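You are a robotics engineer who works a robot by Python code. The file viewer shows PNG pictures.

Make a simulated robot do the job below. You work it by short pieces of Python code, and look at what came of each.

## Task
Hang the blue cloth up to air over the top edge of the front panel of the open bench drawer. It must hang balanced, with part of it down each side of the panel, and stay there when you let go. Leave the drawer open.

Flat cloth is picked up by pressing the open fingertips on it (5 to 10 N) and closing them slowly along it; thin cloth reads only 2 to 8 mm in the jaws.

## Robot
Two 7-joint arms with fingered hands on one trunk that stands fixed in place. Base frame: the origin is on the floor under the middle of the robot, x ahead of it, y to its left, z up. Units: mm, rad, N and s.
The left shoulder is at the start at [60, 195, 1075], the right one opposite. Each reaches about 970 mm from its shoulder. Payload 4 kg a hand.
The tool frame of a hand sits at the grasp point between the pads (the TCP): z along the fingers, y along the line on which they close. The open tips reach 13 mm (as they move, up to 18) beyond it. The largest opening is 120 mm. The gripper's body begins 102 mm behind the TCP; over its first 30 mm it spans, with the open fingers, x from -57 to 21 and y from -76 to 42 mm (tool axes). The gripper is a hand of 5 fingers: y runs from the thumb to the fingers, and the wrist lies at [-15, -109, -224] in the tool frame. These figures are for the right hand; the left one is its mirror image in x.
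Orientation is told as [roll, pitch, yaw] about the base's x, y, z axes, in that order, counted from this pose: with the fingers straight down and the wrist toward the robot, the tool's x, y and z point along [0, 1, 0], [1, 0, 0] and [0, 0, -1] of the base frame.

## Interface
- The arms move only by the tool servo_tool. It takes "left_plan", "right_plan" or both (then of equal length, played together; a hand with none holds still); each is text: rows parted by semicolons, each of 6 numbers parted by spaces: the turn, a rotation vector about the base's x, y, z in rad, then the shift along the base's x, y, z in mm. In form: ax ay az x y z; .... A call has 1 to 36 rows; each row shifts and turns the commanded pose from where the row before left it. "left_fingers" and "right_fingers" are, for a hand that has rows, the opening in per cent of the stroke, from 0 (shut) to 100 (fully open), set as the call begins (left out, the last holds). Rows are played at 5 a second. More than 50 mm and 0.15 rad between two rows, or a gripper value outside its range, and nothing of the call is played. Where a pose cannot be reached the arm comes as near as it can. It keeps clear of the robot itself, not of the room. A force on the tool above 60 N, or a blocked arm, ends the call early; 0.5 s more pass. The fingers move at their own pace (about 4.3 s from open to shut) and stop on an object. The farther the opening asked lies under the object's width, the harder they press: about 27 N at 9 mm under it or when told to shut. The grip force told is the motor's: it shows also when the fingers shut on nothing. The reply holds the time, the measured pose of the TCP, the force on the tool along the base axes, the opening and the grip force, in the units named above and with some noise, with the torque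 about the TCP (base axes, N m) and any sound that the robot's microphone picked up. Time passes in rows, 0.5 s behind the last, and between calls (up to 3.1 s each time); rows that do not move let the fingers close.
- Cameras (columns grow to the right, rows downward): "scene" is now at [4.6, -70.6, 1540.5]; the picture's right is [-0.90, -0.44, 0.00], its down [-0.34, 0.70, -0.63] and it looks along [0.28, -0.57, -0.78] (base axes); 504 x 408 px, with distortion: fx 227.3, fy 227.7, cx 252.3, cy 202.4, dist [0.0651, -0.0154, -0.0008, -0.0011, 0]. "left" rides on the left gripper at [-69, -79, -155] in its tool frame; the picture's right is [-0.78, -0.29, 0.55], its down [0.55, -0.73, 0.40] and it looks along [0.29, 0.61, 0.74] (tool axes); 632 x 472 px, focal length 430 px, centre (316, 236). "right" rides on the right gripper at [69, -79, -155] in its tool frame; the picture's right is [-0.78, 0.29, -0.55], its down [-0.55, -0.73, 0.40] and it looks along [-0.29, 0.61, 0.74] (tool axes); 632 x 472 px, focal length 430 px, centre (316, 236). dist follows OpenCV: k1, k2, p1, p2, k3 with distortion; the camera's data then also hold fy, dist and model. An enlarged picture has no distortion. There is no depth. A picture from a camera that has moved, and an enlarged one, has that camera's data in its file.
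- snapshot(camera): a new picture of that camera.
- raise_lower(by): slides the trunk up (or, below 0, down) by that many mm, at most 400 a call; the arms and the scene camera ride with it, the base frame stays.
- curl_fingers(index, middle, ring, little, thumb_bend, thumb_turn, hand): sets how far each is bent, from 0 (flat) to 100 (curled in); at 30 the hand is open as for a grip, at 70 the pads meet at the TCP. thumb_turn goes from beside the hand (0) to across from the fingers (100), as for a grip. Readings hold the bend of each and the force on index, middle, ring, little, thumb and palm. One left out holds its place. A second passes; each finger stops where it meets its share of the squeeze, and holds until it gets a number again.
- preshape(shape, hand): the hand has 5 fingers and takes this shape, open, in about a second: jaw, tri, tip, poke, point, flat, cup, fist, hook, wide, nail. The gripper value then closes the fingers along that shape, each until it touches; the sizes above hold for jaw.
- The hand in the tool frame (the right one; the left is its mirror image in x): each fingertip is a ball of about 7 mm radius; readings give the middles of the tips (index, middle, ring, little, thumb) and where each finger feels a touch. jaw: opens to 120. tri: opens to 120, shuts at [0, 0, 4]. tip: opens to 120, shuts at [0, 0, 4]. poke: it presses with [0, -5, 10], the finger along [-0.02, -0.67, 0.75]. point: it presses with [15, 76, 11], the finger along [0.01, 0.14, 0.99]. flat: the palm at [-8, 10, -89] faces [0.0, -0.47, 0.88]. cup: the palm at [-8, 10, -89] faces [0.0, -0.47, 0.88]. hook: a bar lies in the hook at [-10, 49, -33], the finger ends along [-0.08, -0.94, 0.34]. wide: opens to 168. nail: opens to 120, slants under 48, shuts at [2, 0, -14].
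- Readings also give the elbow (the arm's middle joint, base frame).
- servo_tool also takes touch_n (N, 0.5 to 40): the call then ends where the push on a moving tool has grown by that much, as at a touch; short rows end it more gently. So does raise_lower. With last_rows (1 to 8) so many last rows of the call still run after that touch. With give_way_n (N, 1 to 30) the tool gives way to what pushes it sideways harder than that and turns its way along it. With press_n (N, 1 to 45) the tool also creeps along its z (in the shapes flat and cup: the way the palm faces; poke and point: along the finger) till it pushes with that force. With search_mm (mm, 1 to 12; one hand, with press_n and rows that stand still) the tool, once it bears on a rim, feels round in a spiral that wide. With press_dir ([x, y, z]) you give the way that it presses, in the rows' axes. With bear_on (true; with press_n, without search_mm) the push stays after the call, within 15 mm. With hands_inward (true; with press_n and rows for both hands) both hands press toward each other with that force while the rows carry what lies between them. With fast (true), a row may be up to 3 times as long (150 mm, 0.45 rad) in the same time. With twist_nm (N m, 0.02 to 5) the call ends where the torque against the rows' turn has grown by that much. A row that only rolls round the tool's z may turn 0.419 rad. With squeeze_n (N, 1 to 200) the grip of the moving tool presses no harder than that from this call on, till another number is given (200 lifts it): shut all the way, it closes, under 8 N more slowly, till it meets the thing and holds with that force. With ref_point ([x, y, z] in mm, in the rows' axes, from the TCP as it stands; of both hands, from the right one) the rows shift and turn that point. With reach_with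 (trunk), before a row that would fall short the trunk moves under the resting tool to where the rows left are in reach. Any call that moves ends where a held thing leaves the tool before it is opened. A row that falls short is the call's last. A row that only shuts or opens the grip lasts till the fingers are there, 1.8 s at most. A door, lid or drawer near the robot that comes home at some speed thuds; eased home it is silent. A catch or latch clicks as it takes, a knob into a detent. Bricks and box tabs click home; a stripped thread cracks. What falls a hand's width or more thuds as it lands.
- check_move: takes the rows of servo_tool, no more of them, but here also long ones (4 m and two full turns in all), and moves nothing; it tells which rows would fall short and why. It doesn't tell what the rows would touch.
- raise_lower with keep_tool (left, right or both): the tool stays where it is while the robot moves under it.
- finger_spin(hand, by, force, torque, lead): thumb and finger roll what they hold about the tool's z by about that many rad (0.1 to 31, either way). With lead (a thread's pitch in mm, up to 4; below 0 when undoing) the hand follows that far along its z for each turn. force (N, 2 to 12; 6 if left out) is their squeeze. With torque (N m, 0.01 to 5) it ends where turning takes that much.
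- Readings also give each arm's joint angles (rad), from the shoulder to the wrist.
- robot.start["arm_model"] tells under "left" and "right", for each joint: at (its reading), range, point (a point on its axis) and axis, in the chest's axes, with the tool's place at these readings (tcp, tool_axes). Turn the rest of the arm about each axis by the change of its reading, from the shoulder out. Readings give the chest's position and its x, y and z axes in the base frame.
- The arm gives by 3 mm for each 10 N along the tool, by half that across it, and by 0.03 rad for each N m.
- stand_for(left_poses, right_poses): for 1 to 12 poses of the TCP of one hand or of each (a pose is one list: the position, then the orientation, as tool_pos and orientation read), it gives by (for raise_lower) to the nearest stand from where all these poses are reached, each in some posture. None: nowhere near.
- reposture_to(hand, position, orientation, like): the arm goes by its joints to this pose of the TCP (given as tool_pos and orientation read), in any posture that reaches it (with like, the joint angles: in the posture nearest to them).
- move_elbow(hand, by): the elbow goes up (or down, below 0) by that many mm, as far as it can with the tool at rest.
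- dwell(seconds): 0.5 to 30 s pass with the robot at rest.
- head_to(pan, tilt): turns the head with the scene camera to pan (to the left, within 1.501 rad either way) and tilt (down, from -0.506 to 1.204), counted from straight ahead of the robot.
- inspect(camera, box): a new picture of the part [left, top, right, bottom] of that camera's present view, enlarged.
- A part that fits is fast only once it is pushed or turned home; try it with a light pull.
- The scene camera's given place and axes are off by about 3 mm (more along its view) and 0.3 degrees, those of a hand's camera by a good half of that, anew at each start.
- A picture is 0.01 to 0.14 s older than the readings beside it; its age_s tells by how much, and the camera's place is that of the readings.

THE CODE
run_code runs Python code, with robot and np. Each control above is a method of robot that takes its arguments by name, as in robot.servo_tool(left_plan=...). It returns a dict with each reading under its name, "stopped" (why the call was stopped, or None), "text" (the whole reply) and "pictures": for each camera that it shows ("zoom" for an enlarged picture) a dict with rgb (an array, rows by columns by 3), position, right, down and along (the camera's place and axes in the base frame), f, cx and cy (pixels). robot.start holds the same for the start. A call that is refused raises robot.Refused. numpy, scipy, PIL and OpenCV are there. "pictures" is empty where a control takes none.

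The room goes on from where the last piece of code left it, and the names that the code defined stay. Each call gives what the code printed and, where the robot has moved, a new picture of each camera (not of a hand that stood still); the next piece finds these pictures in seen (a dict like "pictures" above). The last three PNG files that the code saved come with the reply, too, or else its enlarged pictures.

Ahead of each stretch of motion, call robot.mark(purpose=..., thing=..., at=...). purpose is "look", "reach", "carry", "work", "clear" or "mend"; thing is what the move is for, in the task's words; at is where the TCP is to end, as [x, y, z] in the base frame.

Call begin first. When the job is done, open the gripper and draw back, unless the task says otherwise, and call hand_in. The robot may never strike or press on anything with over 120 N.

Request:
begin()

```text
The code runs in /workdir/runs/start0.
clock: 0.0
left_tool_pos: [558.0, -82.2, 1059.6]
left_orientation: [-0.001, 0.0, 0.001]
left_wrist_force: [0.4, -0.1, 0.5]
left_ft_torque: [-0.03, -0.02, -0.02]
left_grip_width: 119.8
left_finger_force: 0.1
left_shape: jaw
left_bend: [30.0, 30.0, 30.0, 30.0, 30.0, 97.0]
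left_finger forces: [0.1, 0.0, 0.1, 0.0, 0.2, 0.0]
left_fingertips: [[-6.1, 67.0, 3.9], [10.5, 67.2, 5.1], [27.6, 67.4, 0.2], [43.3, 69.3, -18.3], [0.0, -67.2, 1.7]]
left_joint angles: [-1.499, 0.819, -1.0, 1.761, -0.01, 0.557, 0.675]
left_elbow: [112.6, 18.6, 1378.9]
right_tool_pos: [322.0, -470.5, 1025.5]
right_orientation: [0.004, 0.002, -0.001]
right_wrist_force: [-0.2, 0.1, 0.2]
right_ft_torque: [0.01, 0.0, -0.01]
right_grip_width: 119.7
right_finger_force: 0.1
right_shape: jaw
right_bend: [30.0, 30.0, 30.0, 30.0, 30.0, 97.0]
right_finger forces: [0.0, 0.0, 0.1, 0.0, 0.0, 0.1]
right_fingertips: [[5.9, 66.6, 4.5], [-11.0, 66.8, 5.1], [-28.3, 68.3, 0.5], [-43.2, 69.0, -18.2], [0.9, -66.9, 2.2]]
right_joint angles: [0.372, -0.414, -0.239, 2.255, 0.065, 0.579, -0.785]
right_elbow: [-42.7, -281.5, 1402.5]
trunk travel left (down, up): [-497.0, 93.0]
chest position: [1.3, -0.5, 1073.9]
chest axes: [[1.0, 0.0, -0.0007], [0.0, 1.0, 0.0014], [0.0007, -0.0014, 1.0]]
head pan, tilt: [-1.115, 0.887]
at 0 s; pictures: scene, right, left
```

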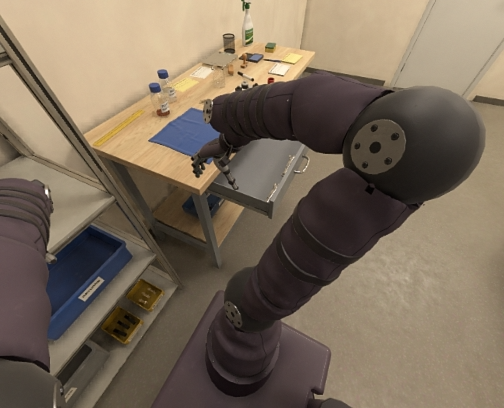

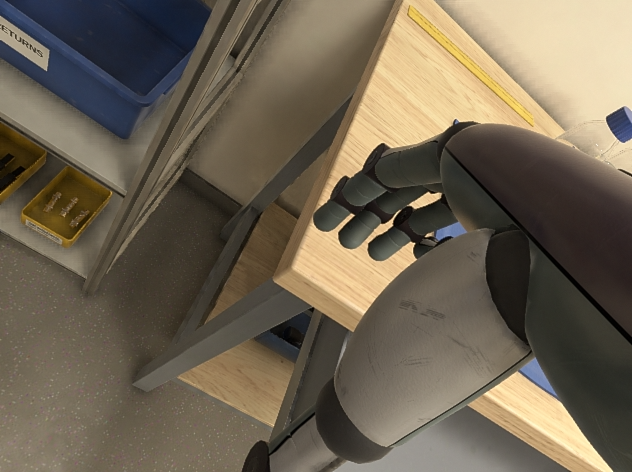

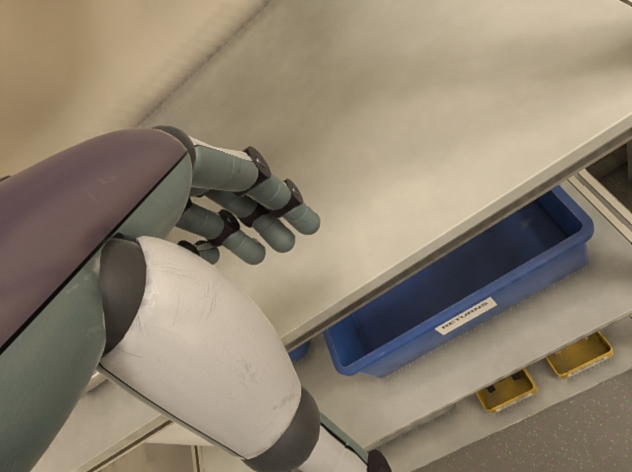

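```python
from PIL import Image
import json
s=robot.start
print({k:(v if k not in('pictures','text') else '') for k,v in s.items()})
for c,p in s['pictures'].items():
    print(c,{k:v for k,v in p.items() if k!='rgb'})
r=robot.inspect(camera='scene',box=[130,80,330,240])
z1=r['pictures']['zoom']; print({k:v for k,v in z1.items() if k!='rgb'}, z1['rgb'].shape)
```

```text
{'stopped': None, 'text': '', 'clock': 0.0, 'left_tool_pos': [558.0, -82.2, 1059.6], 'left_orientation': [-0.001, 0.0, 0.001], 'left_wrist_force': [0.4, -0.1, 0.5], 'left_ft_torque': [-0.03, -0.02, -0.02], 'left_grip_width': 119.8, 'left_finger_force': 0.1, 'left_shape': 'jaw', 'left_bend': [30.0, 30.0, 30.0, 30.0, 30.0, 97.0], 'left_finger forces': [0.1, 0.0, 0.1, 0.0, 0.2, 0.0], 'left_fingertips': [[-6.1, 67.0, 3.9], [10.5, 67.2, 5.1], [27.6, 67.4, 0.2], [43.3, 69.3, -18.3], [0.0, -67.2, 1.7]], 'left_joint angles': [-1.499, 0.819, -1.0, 1.761, -0.01, 0.557, 0.675], 'left_elbow': [112.6, 18.6, 1378.9], 'right_tool_pos': [322.0, -470.5, 1025.5], 'right_orientation': [0.004, 0.002, -0.001], 'right_wrist_force': [-0.2, 0.1, 0.2], 'right_ft_torque': [0.01, 0.0, -0.01], 'right_grip_width': 119.7, 'right_finger_force': 0.1, 'right_shape': 'jaw', 'right_bend': [30.0, 30.0, 30.0, 30.0, 30.0, 97.0], 'right_finger forces': [0.0, 0.0, 0.1, 0.0, 0.0, 0.1], 'right_fingertips': [[5.9, 66.6, 4.5], [-11.0, 66.8, 5.1], [-28.3, 68.3, 0.5], [-43.2, 69.0, -18.2], [0.9, -66.9, 2.2]], 'right_joint angles': [0.372, -0.414, -0.239, 2.255, 0.065, 0.579, -0.785], 'right_elbow': [-42.7, -281.5, 1402.5], 'trunk travel left (down, up)': [-497.0, 93.0], 'chest position': [1.3, -0.5, 1073.9], 'chest axes': [[1.0, 0.0, -0.0007], [0.0, 1.0, 0.0014], [0.0007, -0.0014, 1.0]], 'head pan, tilt': [-1.115, 0.887], 'pictures': '', 'arm_model':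 {'left': {'at': [-1.49941, 0.81856, -1.00007, 1.76086, -0.01065, 0.55728, 0.67614], 'range': [[-2.25147, 2.25147], [-1.46608, 2.05949], [-2.56563, 2.56563], [0.03491, 2.56563], [-2.86234, 2.86234], [-2.00713, 2.00713], [-3.00197, 3.00197]], 'point': [[59.4, 139.0, -156.0], [59.2, 196.2, 0.0], [64.7, 148.8, 94.3], [110.0, 22.1, 304.4], [213.2, -35.2, 287.2], [447.8, -64.6, 208.7], [490.0, -64.7, 152.9]], 'axis': [[-0.0007, 0.3443, 0.9389], [0.9975, 0.0669, -0.0238], [-0.0514, 0.4486, -0.8922], [0.4977, 0.7861, 0.3666], [-0.8405, 0.3328, 0.4275], [0.4999, 0.7805, 0.3753], [-0.6029, 0.0025, 0.7978]], 'slides': [False, False, False, False, False, False, False], 'tcp': [556.7, -80.2, -14.8], 'tool_axes': [[0.0008, 1.0, -0.0025], [1.0, -0.0008, 0.0014], [0.0014, -0.0026, -1.0]]}, 'right': {'at': [0.37141, -0.41382, -0.23859, 2.25549, 0.06475, 0.5791, -0.7854], 'range': [[-2.25147, 2.25147], [-1.46608, 2.05949], [-2.56563, 2.56563], [0.03491, 2.56563], [-2.86234, 2.86234], [-2.00713, 2.00713], [-3.00197, 3.00197]], 'point': [[59.4, -136.3, -155.6], [59.2, -193.1, 0.6], [19.6, -211.6, 96.8], [-45.0, -279.2, 328.1], [53.8, -343.5, 309.8], [212.7, -482.7, 177.8], [254.9, -482.8, 121.9]], 'axis': [[0.0007, 0.3415, -0.9399], [0.3628, 0.8758, 0.3185], [-0.3753, -0.1755, 0.9101], [0.554, 0.7447, 0.3721], [0.813, -0.3878, -0.4344], [0.5645, 0.708, 0.4244], [0.6022, -0.0015, -0.7983]], 'slides': [False, False, False, False, False, False, False], 'tcp': [321.4, -468.2, -45.8], 'tool_axes': [[0.0, 1.0, -0.002], [1.0, 0.0, 0.0005], [0.0005, -0.0019, -1.0]]}}}
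scene {'position': array([   4.6,  -70.6, 1540.5]), 'right': array([-0.8977, -0.4406,  0.    ]), 'down': array([-0.3418,  0.6965, -0.6309]), 'along': array([ 0.278 , -0.5664, -0.7759]), 'f': 227.3, 'cx': 252.3, 'cy': 202.4, 'fy': 227.7, 'dist': array([ 0.0651, -0.0154, -0.0008, -0.0011,  0.    ]), 'model': 'radial', 'age_s': 0.103}
right {'position': array([ 244.9, -402.8, 1182.7]), 'right': array([ 0.2915, -0.7849,  0.5468]), 'down': array([-0.7347, -0.5496, -0.3976]), 'along': array([ 0.6126, -0.2858, -0.7369]), 'f': 429.7, 'cx': 316.0, 'cy': 236.0, 'age_s': 0.114}
left {'position': array([ 479.1, -150.9, 1213.2]), 'right': array([-0.2918, -0.7842, -0.5475]), 'down': array([-0.7352,  0.5501, -0.3961]), 'along': array([ 0.6118,  0.287 , -0.7371]), 'f': 429.7, 'cx': 316.0, 'cy': 236.0, 'age_s': 0.097}
{'position': array([   4.6,  -70.6, 1540.5]), 'right': array([-0.8977, -0.4406,  0.    ]), 'down': array([-0.3418,  0.6965, -0.6309]), 'along': array([ 0.278 , -0.5664, -0.7759]), 'f': 581.3, 'cx': 306.6, 'cy': 309.6, 'age_s': 0.103} (408, 504, 3)
at 0 s; pictures: 002_zoom.png
```

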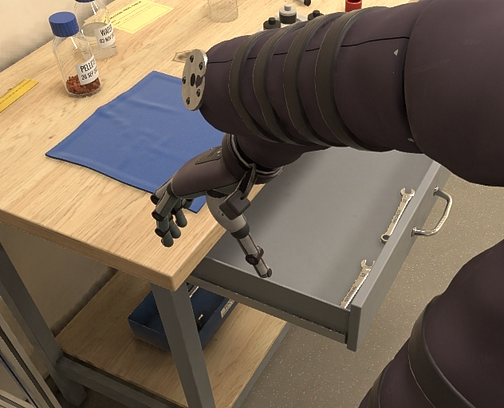

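```python
import cv2
from scipy.spatial.transform import Rotation as Rot
def ray(p,u,v):
    if 'dist' in p and p.get('dist') is not None:
        K=np.array([[p['f'],0,p['cx']],[0,p.get('fy',p['f']),p['cy']],[0,0,1]])
        x,y=cv2.undistortPoints(np.array([[[u,v]]],float),K,np.array(p['dist'],float))[0,0]
    else:
        x=(u-p['cx'])/p['f']; y=(v-p['cy'])/p['f']
    d=x*np.array(p['right'])+y*np.array(p['down'])+np.array(p['along'])
    return np.array(p['position'],float), d/np.linalg.norm(d)
def onz(p,u,v,z):
    o,d=ray(p,u,v); return o+d*(z-o[2])/d[2]
def proj(p,X):
    q=np.array(X,float)-p['position']
    c=np.array([q@p['right'],q@p['down'],q@p['along']])
    if 'dist' in p and p.get('dist') is not None:
        K=np.array([[p['f'],0,p['cx']],[0,p.get('fy',p['f']),p['cy']],[0,0,1]])
        return cv2.projectPoints(c.reshape(1,1,3),np.zeros(3),np.zeros(3),K,np.array(p['dist'],float))[0][0,0]
    return np.array([p['cx']+p['f']*c[0]/c[2],p['cy']+p['f']*c[1]/c[2]])
def tri(*obs):
    A=np.zeros((3,3));b=np.zeros(3);rs=[]
    for p,u,v in obs:
        o,d=ray(p,u,v);M=np.eye(3)-np.outer(d,d);A+=M;b+=M@o;rs.append((o,M))
    X=np.linalg.solve(A,b)
    return X.round(1),[round(float(np.linalg.norm(M@(X-o))),1) for o,M in rs]
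def zoom(cam,box,name=None,k=2):
    p=robot.inspect(camera=cam,box=box)['pictures']['zoom']
    if name:
        im=Image.fromarray(p['rgb']); im.resize((im.width*k,im.height*k),Image.LANCZOS).save(name)
    return p
za=zoom('scene',[140,95,240,175],'a.png')
zb=zoom('scene',[225,130,335,225],'b.png')
zc=zoom('scene',[170,150,290,275],'c.png')
```

```text
at 0 s; pictures: a.png, b.png, c.png
```

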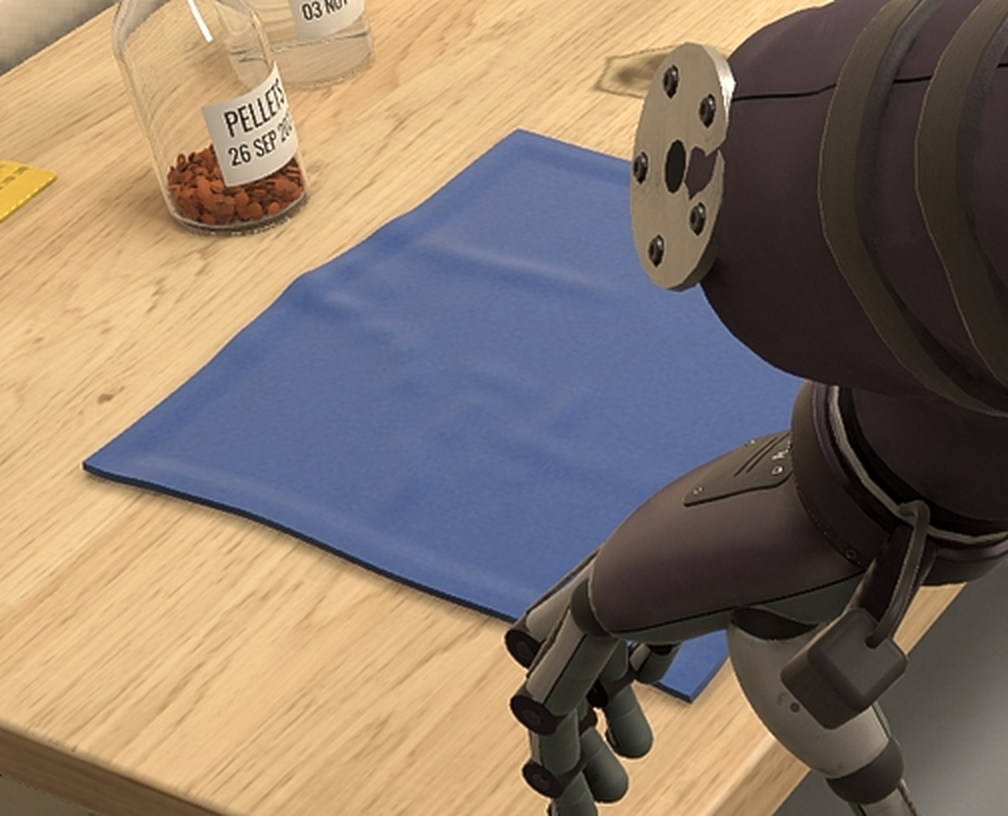

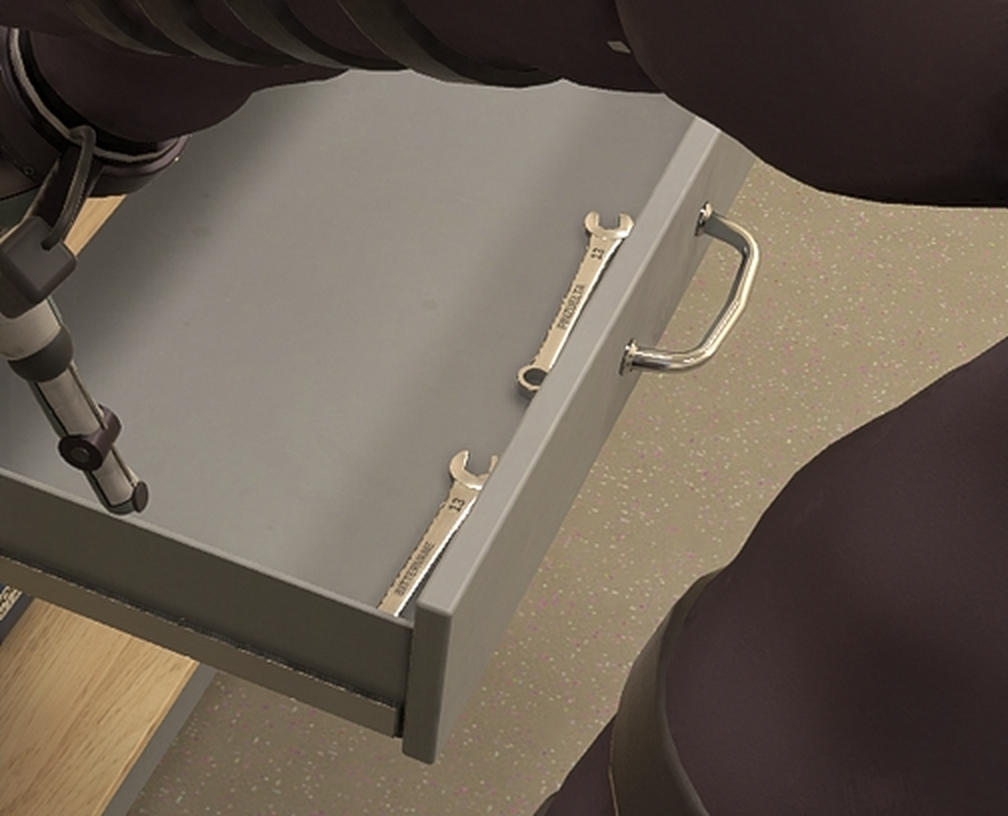

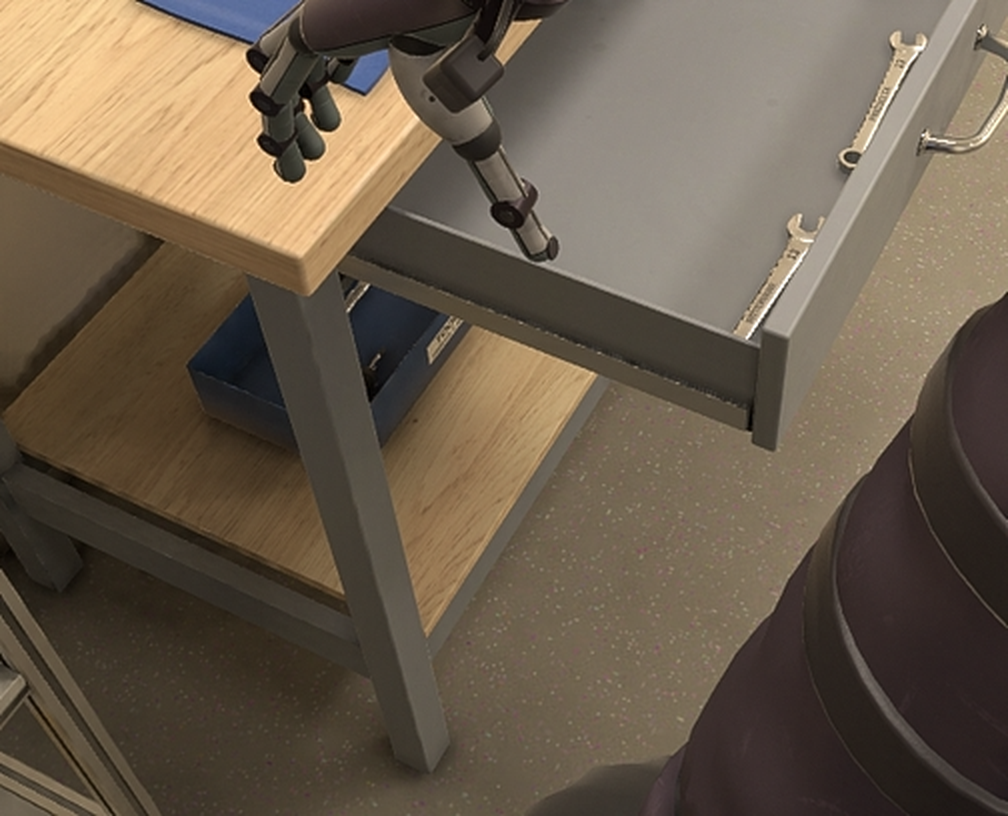

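```python
R0=s['pictures']['right']; S0=s['pictures']['scene']
zd=zoom('right',[220,220,380,340],'a.png')
ze=zoom('right',[380,0,632,190],'b.png')
zf=zoom('right',[420,310,632,472],'c.png')
print(tri((zc,301/2,260/2),(R0,291,268)))
print(onz(zc,430/2,771/2,0), onz(R0,146,392,0))
```

```text
(array([ 435.7, -501. ,  904.7]), [2.0, 2.0])
[ 505.5217344  -557.84874802    0.        ] [ 493.32778337 -591.16046217    0.        ]
at 0 s; pictures: a.png, b.png, c.png
```

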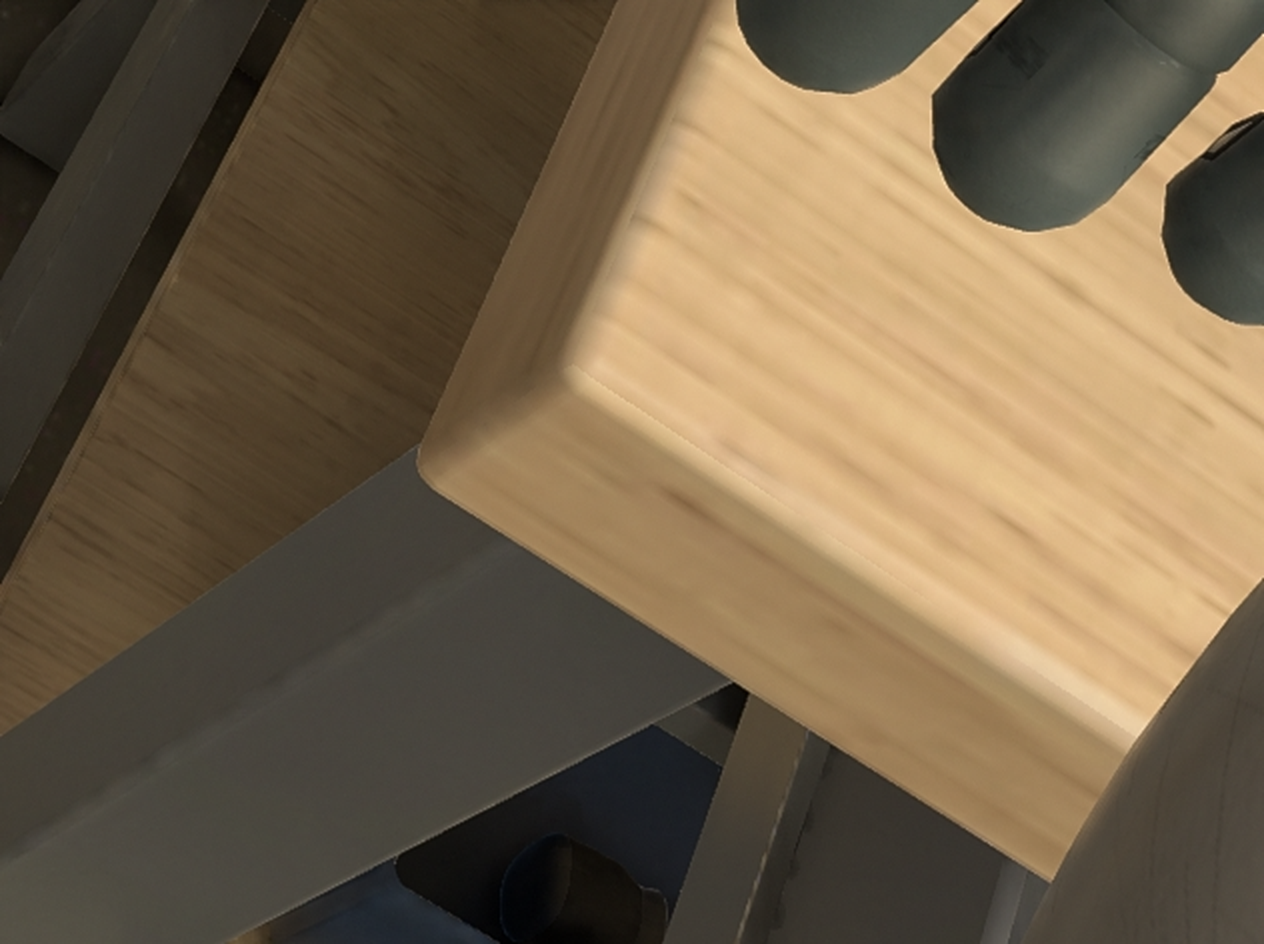

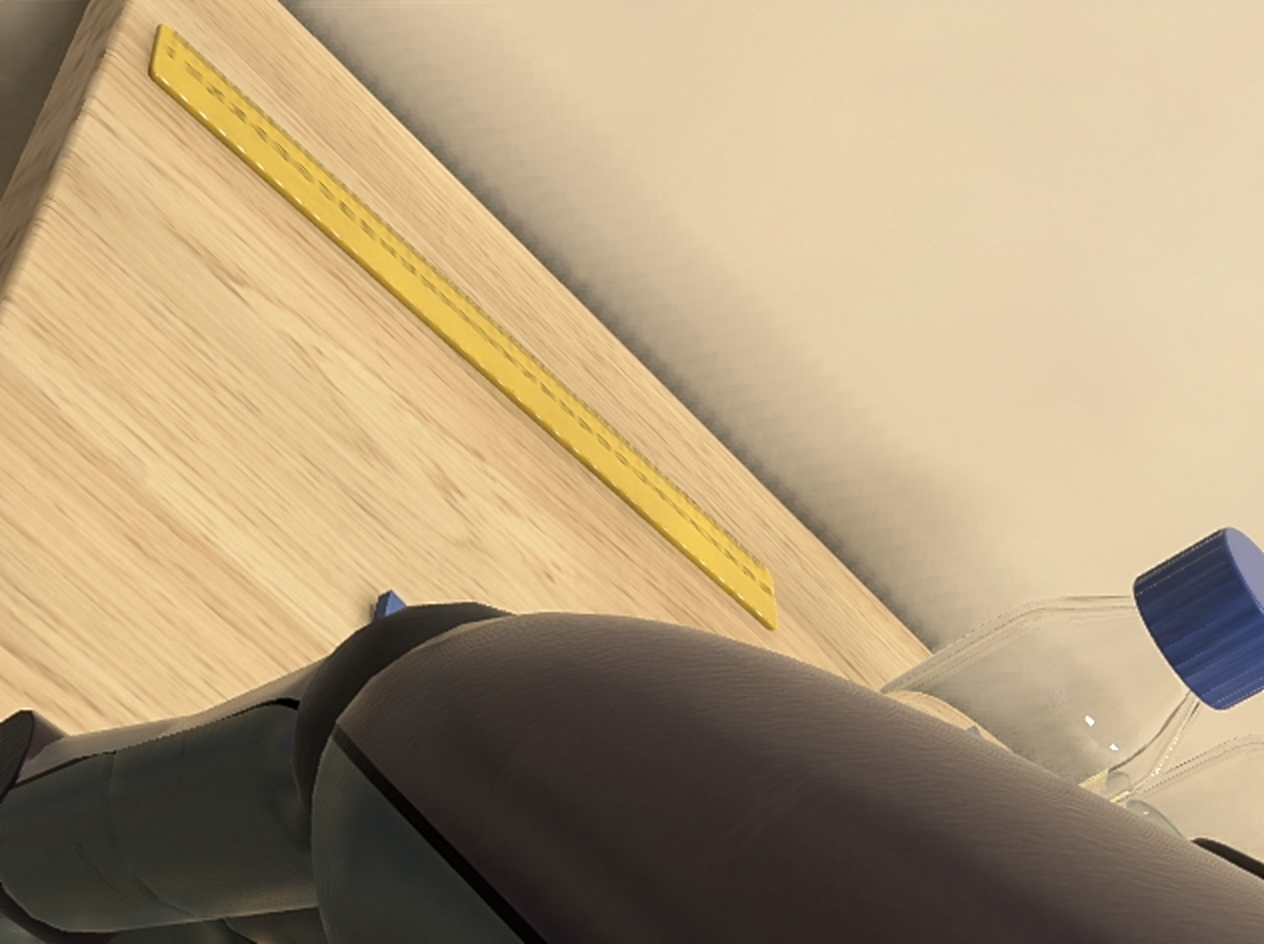

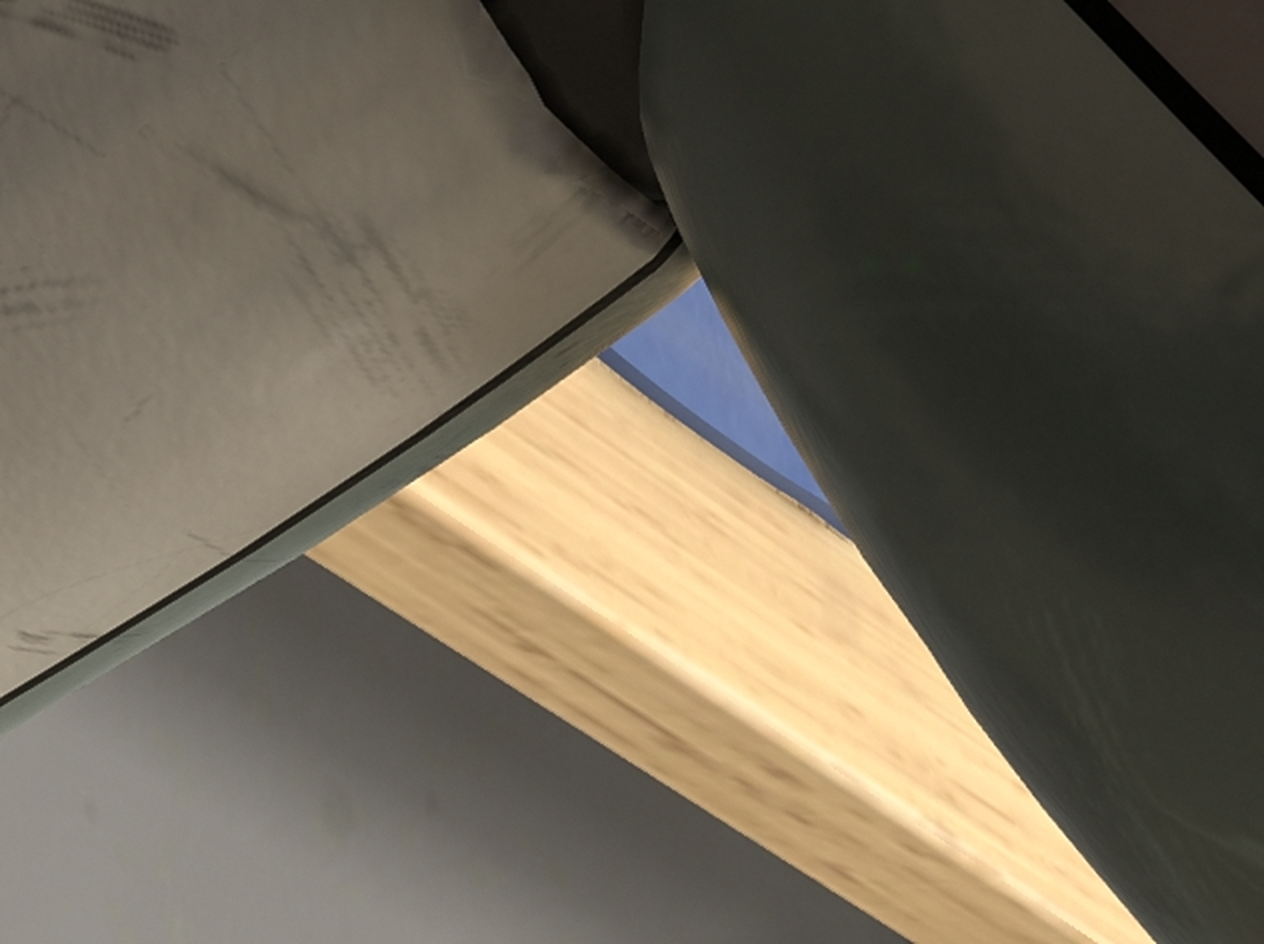

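```python
zg=zoom('scene',[75,95,165,168],'a.png')
print('corner',tri((zc,301/2,260/2),(zd,570/2,372/2)))
print('corner low',tri((zc,305/2,297/2),(zd,425/2,478/2)))
print('cloth',tri((za,83/2,463/2),(ze,390/2,591/2)))
for z in (850,880,900,920):
    print(z,[onz(za,u/2,v/2,z).round(0) for u,v in [(83,463),(518,129),(692,697)]], onz(zc,301/2,260/2,z).round(0),onz(zd,570/2,372/2,z).round(0),onz(zf,410/2,490/2,z).round(0),onz(zf,1080/2,935/2,z).round(0))
```

```text
corner (array([ 437.2, -502.1,  903.4]), [1.5, 1.5])
corner low (array([ 442.4, -504.5,  864.7]), [3.2, 3.2])
cloth (array([ 818.2, -652.2,  900.3]), [2.7, 2.7])
850 [array([ 885., -702.,  850.]), array([  880., -1056.,   850.]), array([ 525., -689.,  850.])] [ 475. -539.  850.] [ 472. -521.  850.] [ 473. -800.  850.] [  472. -1024.   850.]
880 [array([ 847., -674.,  880.]), array([  842., -1013.,   880.]), array([ 502., -662.,  880.])] [ 455. -519.  880.] [ 451. -510.  880.] [ 452. -764.  880.] [ 452. -968.  880.]
900 [array([ 821., -656.,  900.]), array([ 817., -984.,  900.]), array([ 487., -644.,  900.])] [ 441. -505.  900.] [ 438. -503.  900.] [ 439. -741.  900.] [ 438. -931.  900.]
920 [array([ 796., -638.,  920.]), array([ 792., -956.,  920.]), array([ 472., -626.,  920.])] [ 428. -491.  920.] [ 424. -496.  920.] [ 425. -717.  920.] [ 425. -893.  920.]
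at 0 s; pictures: a.png
```

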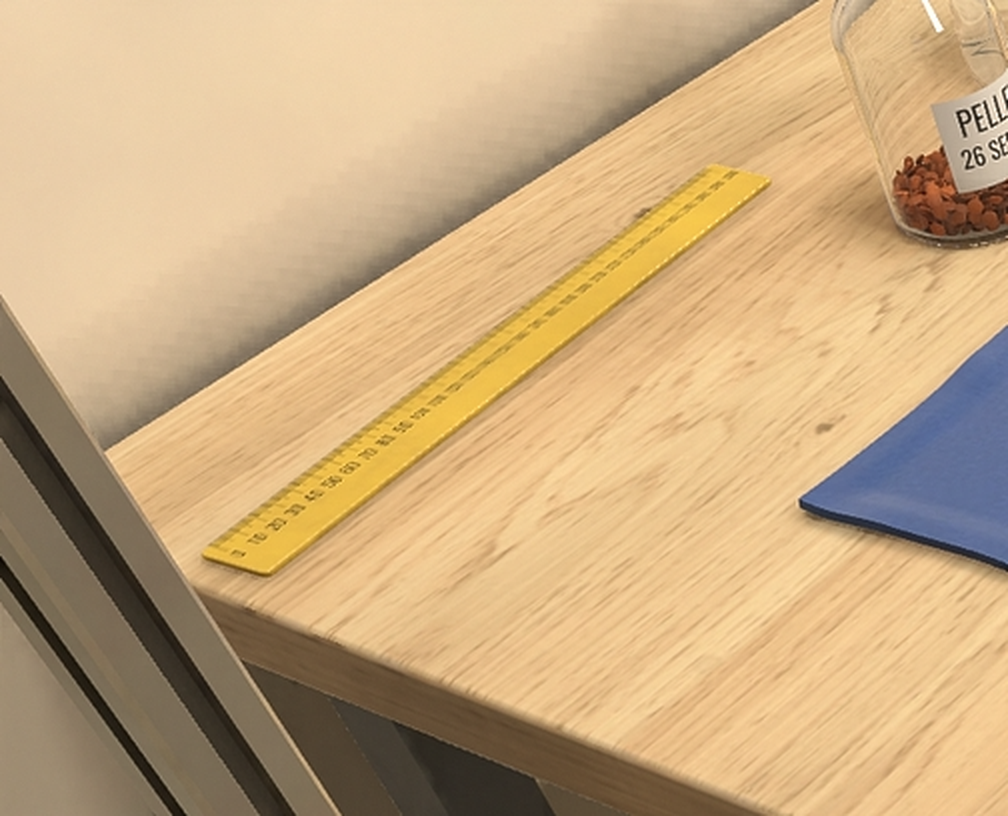

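```python
print(tri((zg,202/2,553/2),(ze,163/2,25/2)),tri((zg,270/2,573/2),(ze,150/2,71/2)),tri((zg,770/2,180/2),(ze,775/2,628/2)))
zh=zoom('right',[250,290,350,472],'a.png')
zi=zoom('scene',[245,180,295,222],'b.png')
zj=zoom('scene',[195,170,245,212],'c.png')
```

```text
(array([1008.6, -521. ,  898.3]), [3.6, 3.6]) (array([ 970.6, -522.1,  900.2]), [3.9, 3.9]) (array([1015. , -846.2,  892.4]), [2.4, 2.4])
at 0 s; pictures: a.png, b.png, c.png
```

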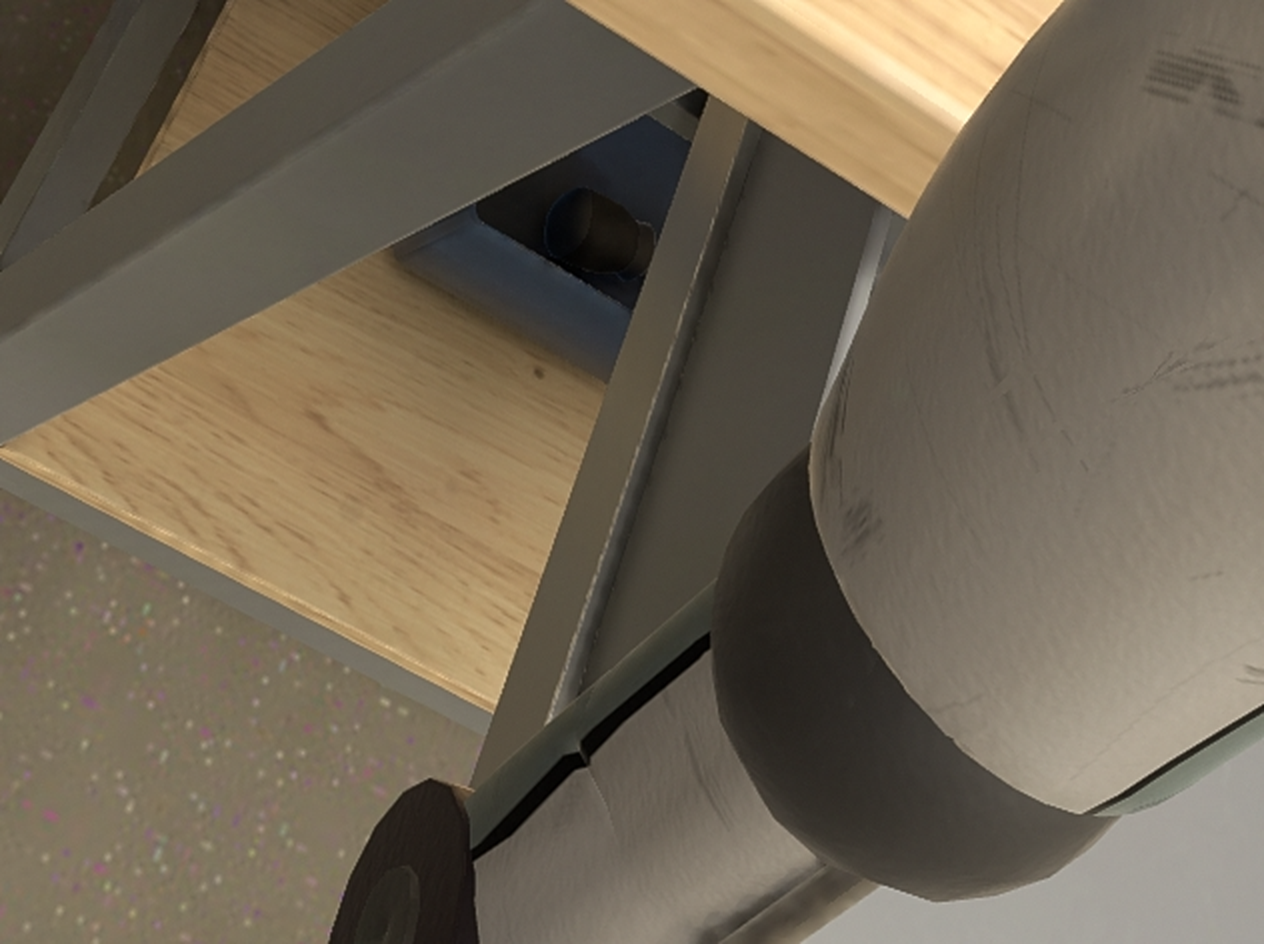

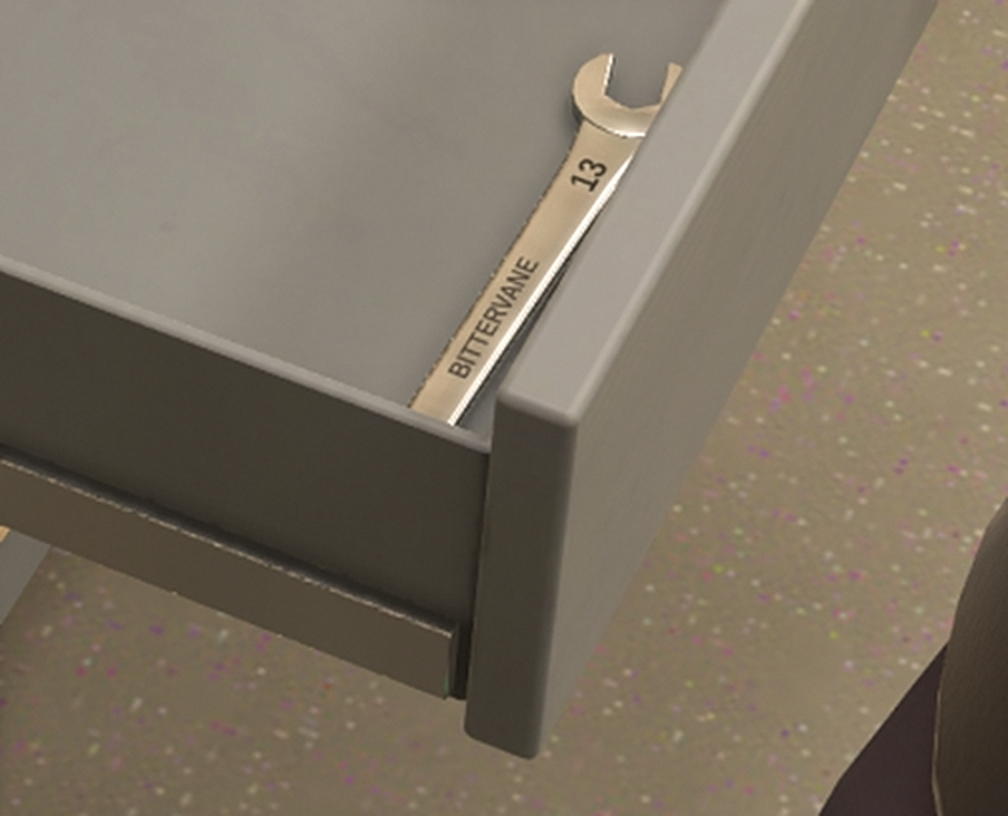

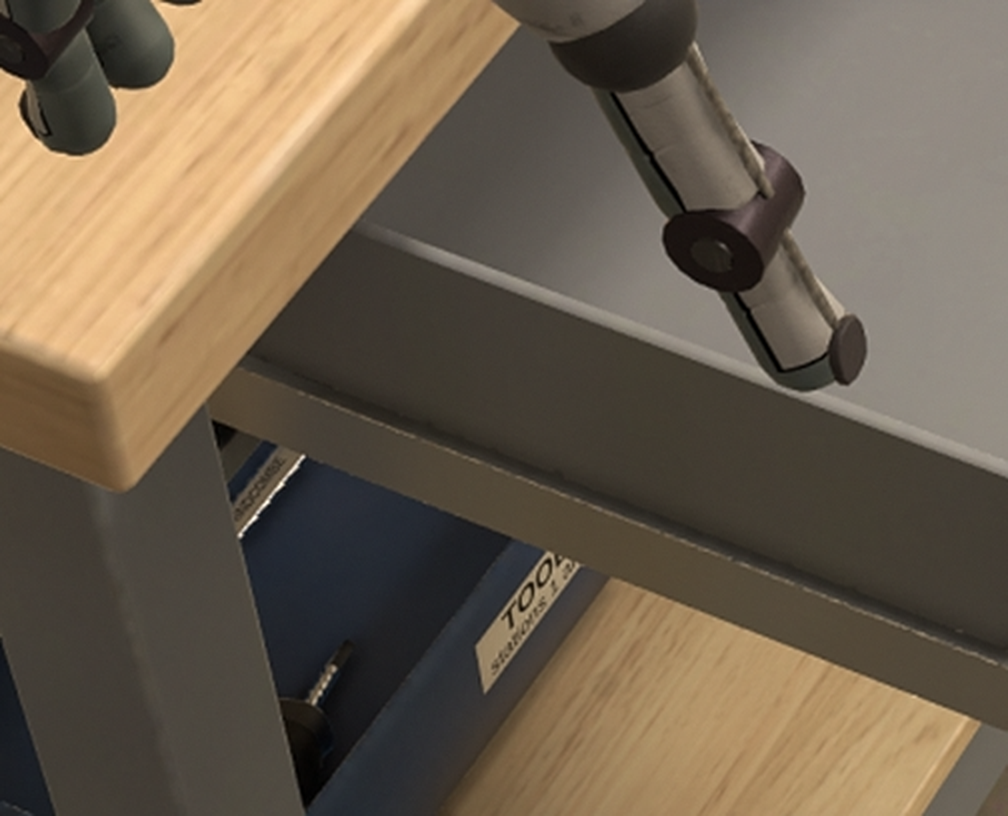

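```python
def yzline(p,u,v):
    o,d=ray(p,u,v); return o[1:],d[1:]
def yzx(a,b):
    o1,d1=yzline(*a);o2,d2=yzline(*b)
    t=np.linalg.solve(np.c_[d1,-d2],o2-o1); return (o1+t[0]*d1).round(1)
print('side top',yzx((zj,365/2,231/2),(zh,876/2,210/2)), yzx((zj,700/2,363/2),(zh,840/2,335/2)))
print('runner low',yzx((zj,500/2,533/2),(zh,600/2,405/2)))
print('runner top',yzx((zj,500/2,469/2),(zh,655/2,400/2)))
def ony(p,u,v,y):
    o,d=ray(p,u,v); return o+d*(y-o[1])/d[1]
def onx(p,u,v,x):
    o,d=ray(p,u,v); return o+d*(x-o[0])/d[0]
for z in (820,840,855):
    a=onz(zi,497/2,398/2,z);b=onz(zi,578/2,420/2,z)
    print(z,a.round(),b.round(),'far',onz(zb,696/2,118/2,z).round(),onz(zb,722/2,130/2,z).round(),'bottom',ony(zi,535/2,757/2,b[1]).round(),'side',onx(zi,490/2,452/2,a[0]).round(), 'handle', onx(zb,628/2,357/2,b[0]).round(),onx(zb,704/2,218/2,b[0]).round())
zk=zoom('scene',[190,0,330,110],'a.png')
zl=zoom('scene',[280,140,325,185],'b.png')
```

```text
side top [-592.6  861.2] [-598.   851.8]
runner low [-596.7  767.4]
runner top [-596.8  790.9]
820 [ 203. -637.  820.] [ 186. -639.  820.] far [  203. -1056.   820.] [  186. -1051.   820.] bottom [ 187. -639.  696.] side [ 203. -636.  803.] handle [ 186. -915.  753.] [  186. -1056.   751.]
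840 [ 198. -621.  840.] [ 181. -623.  840.] far [  197. -1028.   840.] [  181. -1024.   840.] bottom [ 182. -623.  720.] side [ 198. -620.  824.] handle [ 181. -892.  774.] [  181. -1028.   773.]
855 [ 194. -610.  855.] [ 177. -611.  855.] far [  193. -1008.   855.] [  177. -1004.   855.] bottom [ 178. -611.  737.] side [ 194. -608.  839.] handle [ 177. -874.  791.] [  177. -1008.   789.]
at 0 s; pictures: a.png, b.png
```

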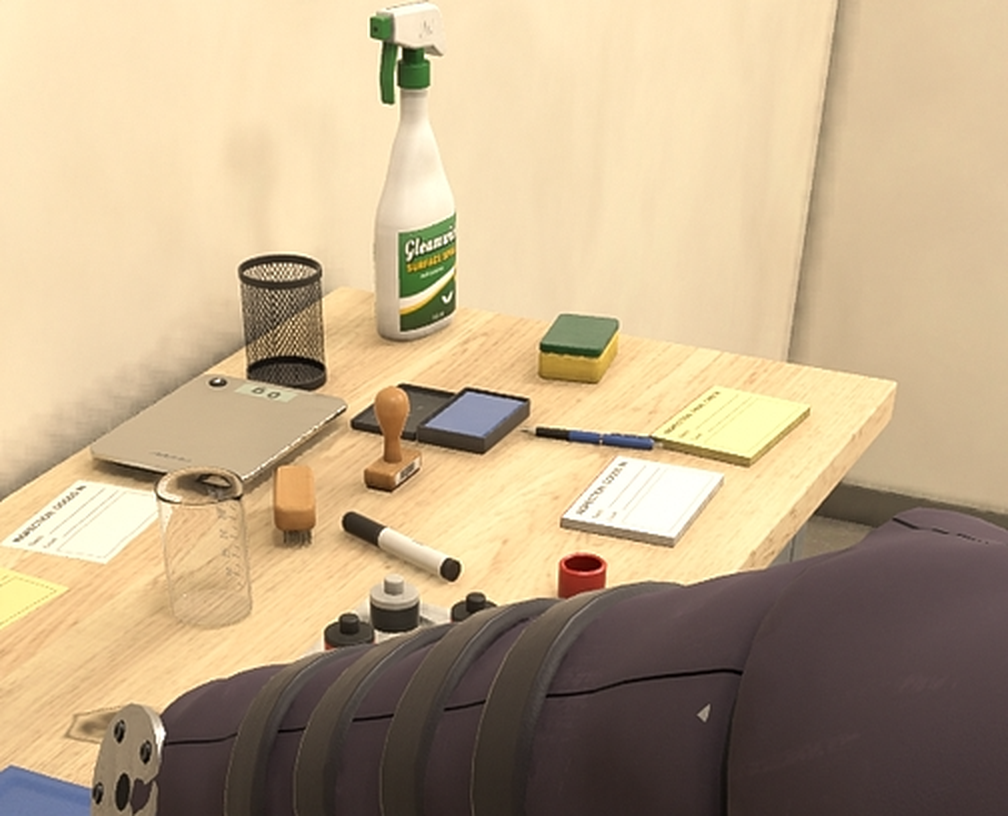

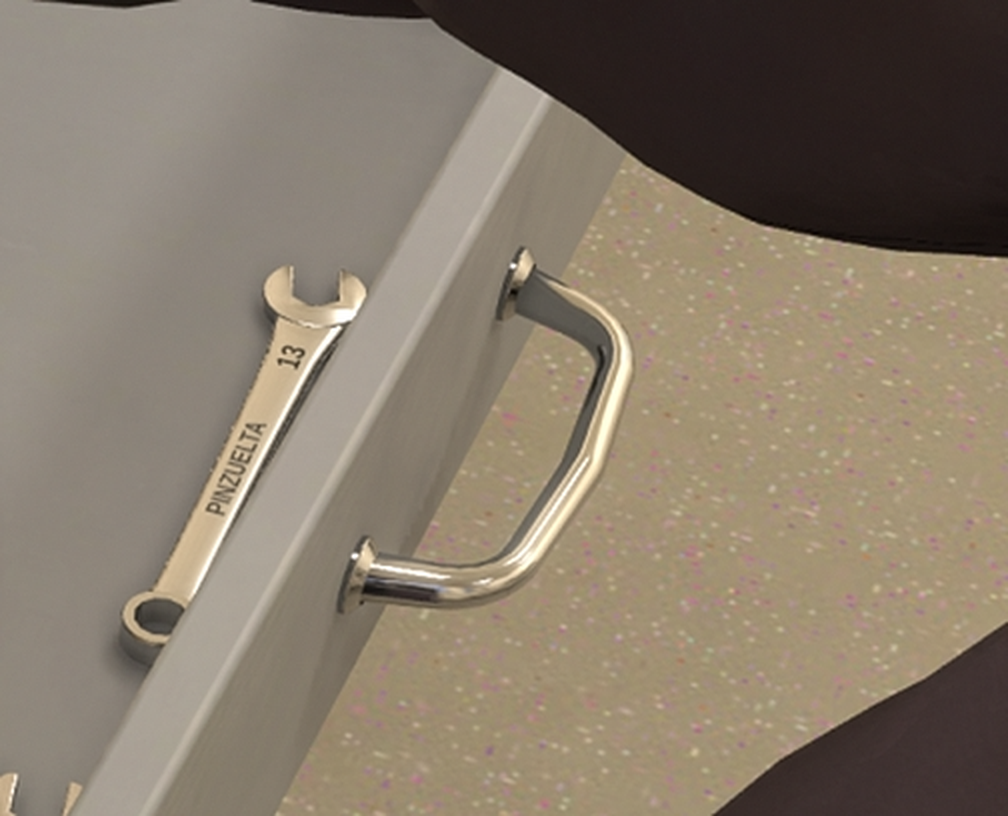

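```python
print([onz(zf,u/2,v/2,900).round() for u,v in [(598,358),(720,450),(855,542)]])
def rows_to(delta,rot=(0,0,0),n=10):
    t=np.linspace(0,1,n+1); e=t*t*(3-2*t); d=np.diff(e)
    return [list(np.array(rot,float)*k)+list(np.array(delta,float)*k) for k in d]
def txt(rows): return '; '.join(' '.join('%.4f'%x for x in r) for r in rows)
def show(r):
    for k in ('stopped','clock','right_tool_pos','right_orientation','right_wrist_force','right_ft_torque','right_grip_width','right_finger_force','right_finger forces','right_fingertips','right_elbow','right_joint angles','chest position'):
        print(k,r.get(k))
r=robot.check_move(right_plan='0 0 0 225 -336 -65; 0 0 0 0 0 -45; 0 0 0 -150 0 150; 0 0 0 -250 -20 -20; 0 0 0 -70 0 -190')
print(r['text'])
```

```text
[array([ 487., -789.,  900.]), array([ 485., -825.,  900.]), array([ 486., -866.,  900.])]
right hand would fall short: row 1, 2 (row 1: the arm is stretched; short by 32.0 mm and 0.0 rad; another posture of the arm reaches the last pose; with reach_with the robot looks for a place from which the rows are in reach)
right fingertips at the last pose, as now bent (base frame): [[144.0, -820.0, 852.0], [144.0, -837.0, 852.0], [145.0, -854.0, 857.0], [146.0, -869.0, 875.0], [10.0, -826.0, 855.0]]
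at 0 s; pictures: scene
```

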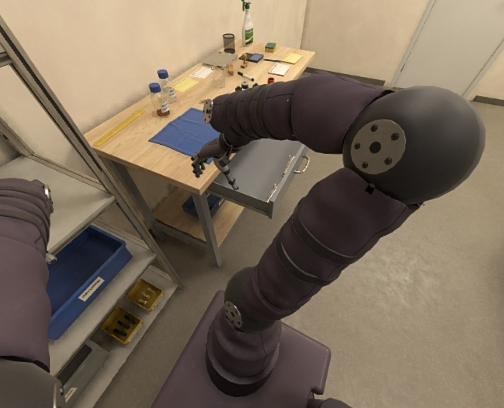

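```python
P0=np.array(s['right_tool_pos'])
def rv(rpy_from,rpy_to):
    return (Rot.from_euler('xyz',rpy_to)*Rot.from_euler('xyz',rpy_from).inv()).as_rotvec()
for rpy in ([0,0,-0.35],[0,0,-0.45],[0,0,-0.55],[0.06,0,-0.3],[0.06,0,-0.4],[0.1,0,-0.2],[0.1,0,-0.3],[0.15,0,-0.15],[0.2,0,0]):
    d=np.array([545,-805,955])-P0
    r=robot.check_move(right_plan=txt([list(rv([0,0,0],rpy))+list(d),[0,0,0,0,0,-45]]))
    print(rpy,r['text'].split('\n')[0])
```

```text
[0, 0, -0.35] every row is in reach
[0, 0, -0.45] every row is in reach
[0, 0, -0.55] every row is in reach
[0.06, 0, -0.3] every row is in reach
[0.06, 0, -0.4] every row is in reach
[0.1, 0, -0.2] right hand would fall short: row 1, 2 (row 1: the arm is stretched; short by 13.0 mm and 0.0 rad; no clear posture reaches the last pose from here; it does with the tool turned by [-0.209, -0.14, -0.017] rad about the base axes; with reach_with the robot looks for a place from which the rows are in reach)
[0.1, 0, -0.3] every row is in reach
[0.15, 0, -0.15] right hand would fall short: row 1, 2 (row 1: the arm is stretched; short by 25.0 mm and 0.017 rad; no clear posture reaches the last pose from here; it does with the tool turned by [-0.419, -0.314, -0.052] rad about the base axes; with reach_with the robot looks for a place from which the rows are in reach)
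[0.2, 0, 0] right hand would fall short: row 1, 2 (row 1: the arm is stretched; short by 62.0 mm and 0.017 rad; no clear posture reaches the last pose from here; it does with the tool turned by [-0.367, -0.367, -0.07] rad about the base axes; with reach_with the robot looks for a place from which the rows are in reach)
at 0 s; pictures: scene
```

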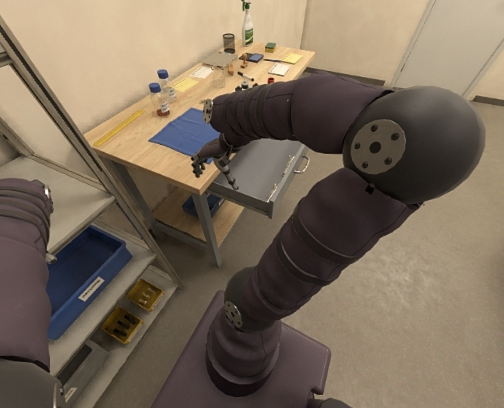

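```python
G=np.array([546,-806,950.]); RPY=[-0.04,-0.03,-0.34]
rows=rows_to(G-P0,rv([0,0,0],RPY),14)
c=robot.check_move(right_plan=txt(rows)); print(c['text'])
if 'every row' in c['text']:
    robot.mark(purpose='reach',thing='blue cloth',at=[546,-806,915])
    r=robot.servo_tool(right_plan=txt(rows),right_fingers=68); show(r)
```

```text
every row is in reach
right fingertips at the last pose, as now bent (base frame): [[611.0, -822.0, 949.0], [606.0, -838.0, 949.0], [601.0, -854.0, 955.0], [597.0, -868.0, 974.0], [483.0, -783.0, 948.0]]
stopped None
clock 4.3
right_tool_pos [547.3, -805.1, 952.7]
right_orientation [-0.043, -0.026, -0.343]
right_wrist_force [0.5, 0.0, 0.3]
right_ft_torque [0.0, 0.03, 0.02]
right_grip_width 83.6
right_finger_force 0.1
right_finger forces [0.0, 0.0, 0.1, 0.0, 0.1, 0.0]
right_fingertips [[6.6, 47.0, 4.6], [-11.0, 48.1, 5.4], [-27.1, 49.2, 0.7], [-42.2, 50.7, -15.2], [0.5, -49.2, 4.5]]
right_elbow [268.3, -449.3, 1195.1]
right_joint angles [0.705, 0.867, -0.435, 0.541, 0.541, 0.927, -0.766]
chest position [1.7, -2.6, 1074.7]
at 4 s; pictures: scene, right
```

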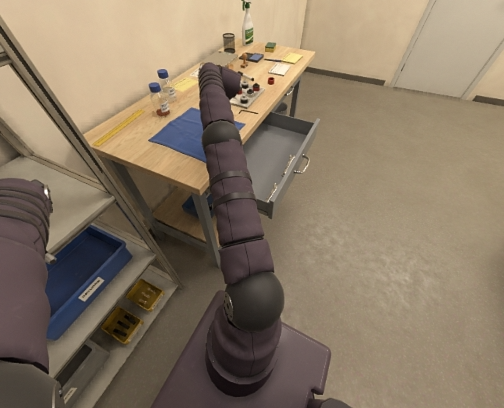

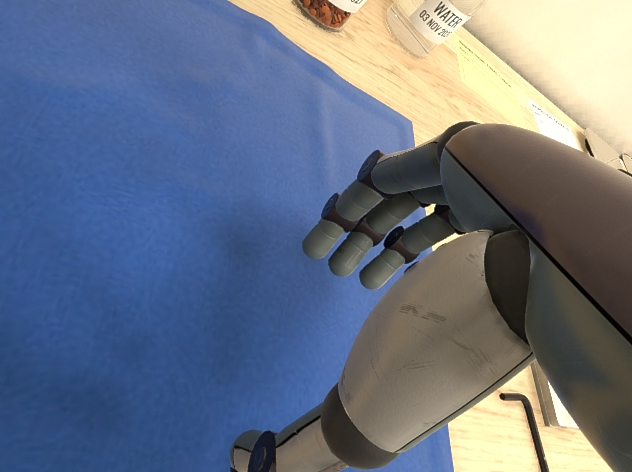

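```python
R1=seen['right'];S1=seen['scene']
print(tri((za,518/2,129/2),(R1,412,121)))
print([onz(R1,u,v,902).round() for u,v in [(412,121),(450,470),(448,425),(228,0),(420,205)]])
zm=zoom('scene',[225,100,345,225],'a.png')
zn=zoom('scene',[220,75,290,140],'b.png')
zo=zoom('scene',[262,100,332,160],'c.png')
```

```text
(array([ 810.8, -976.8,  901.4]), [3.3, 3.3])
[array([ 805., -971.,  902.]), array([ 499., -959.,  902.]), array([ 525., -963.,  902.]), array([ 814., -769.,  902.]), array([ 703., -965.,  902.])]
at 4 s; pictures: a.png, b.png, c.png
```

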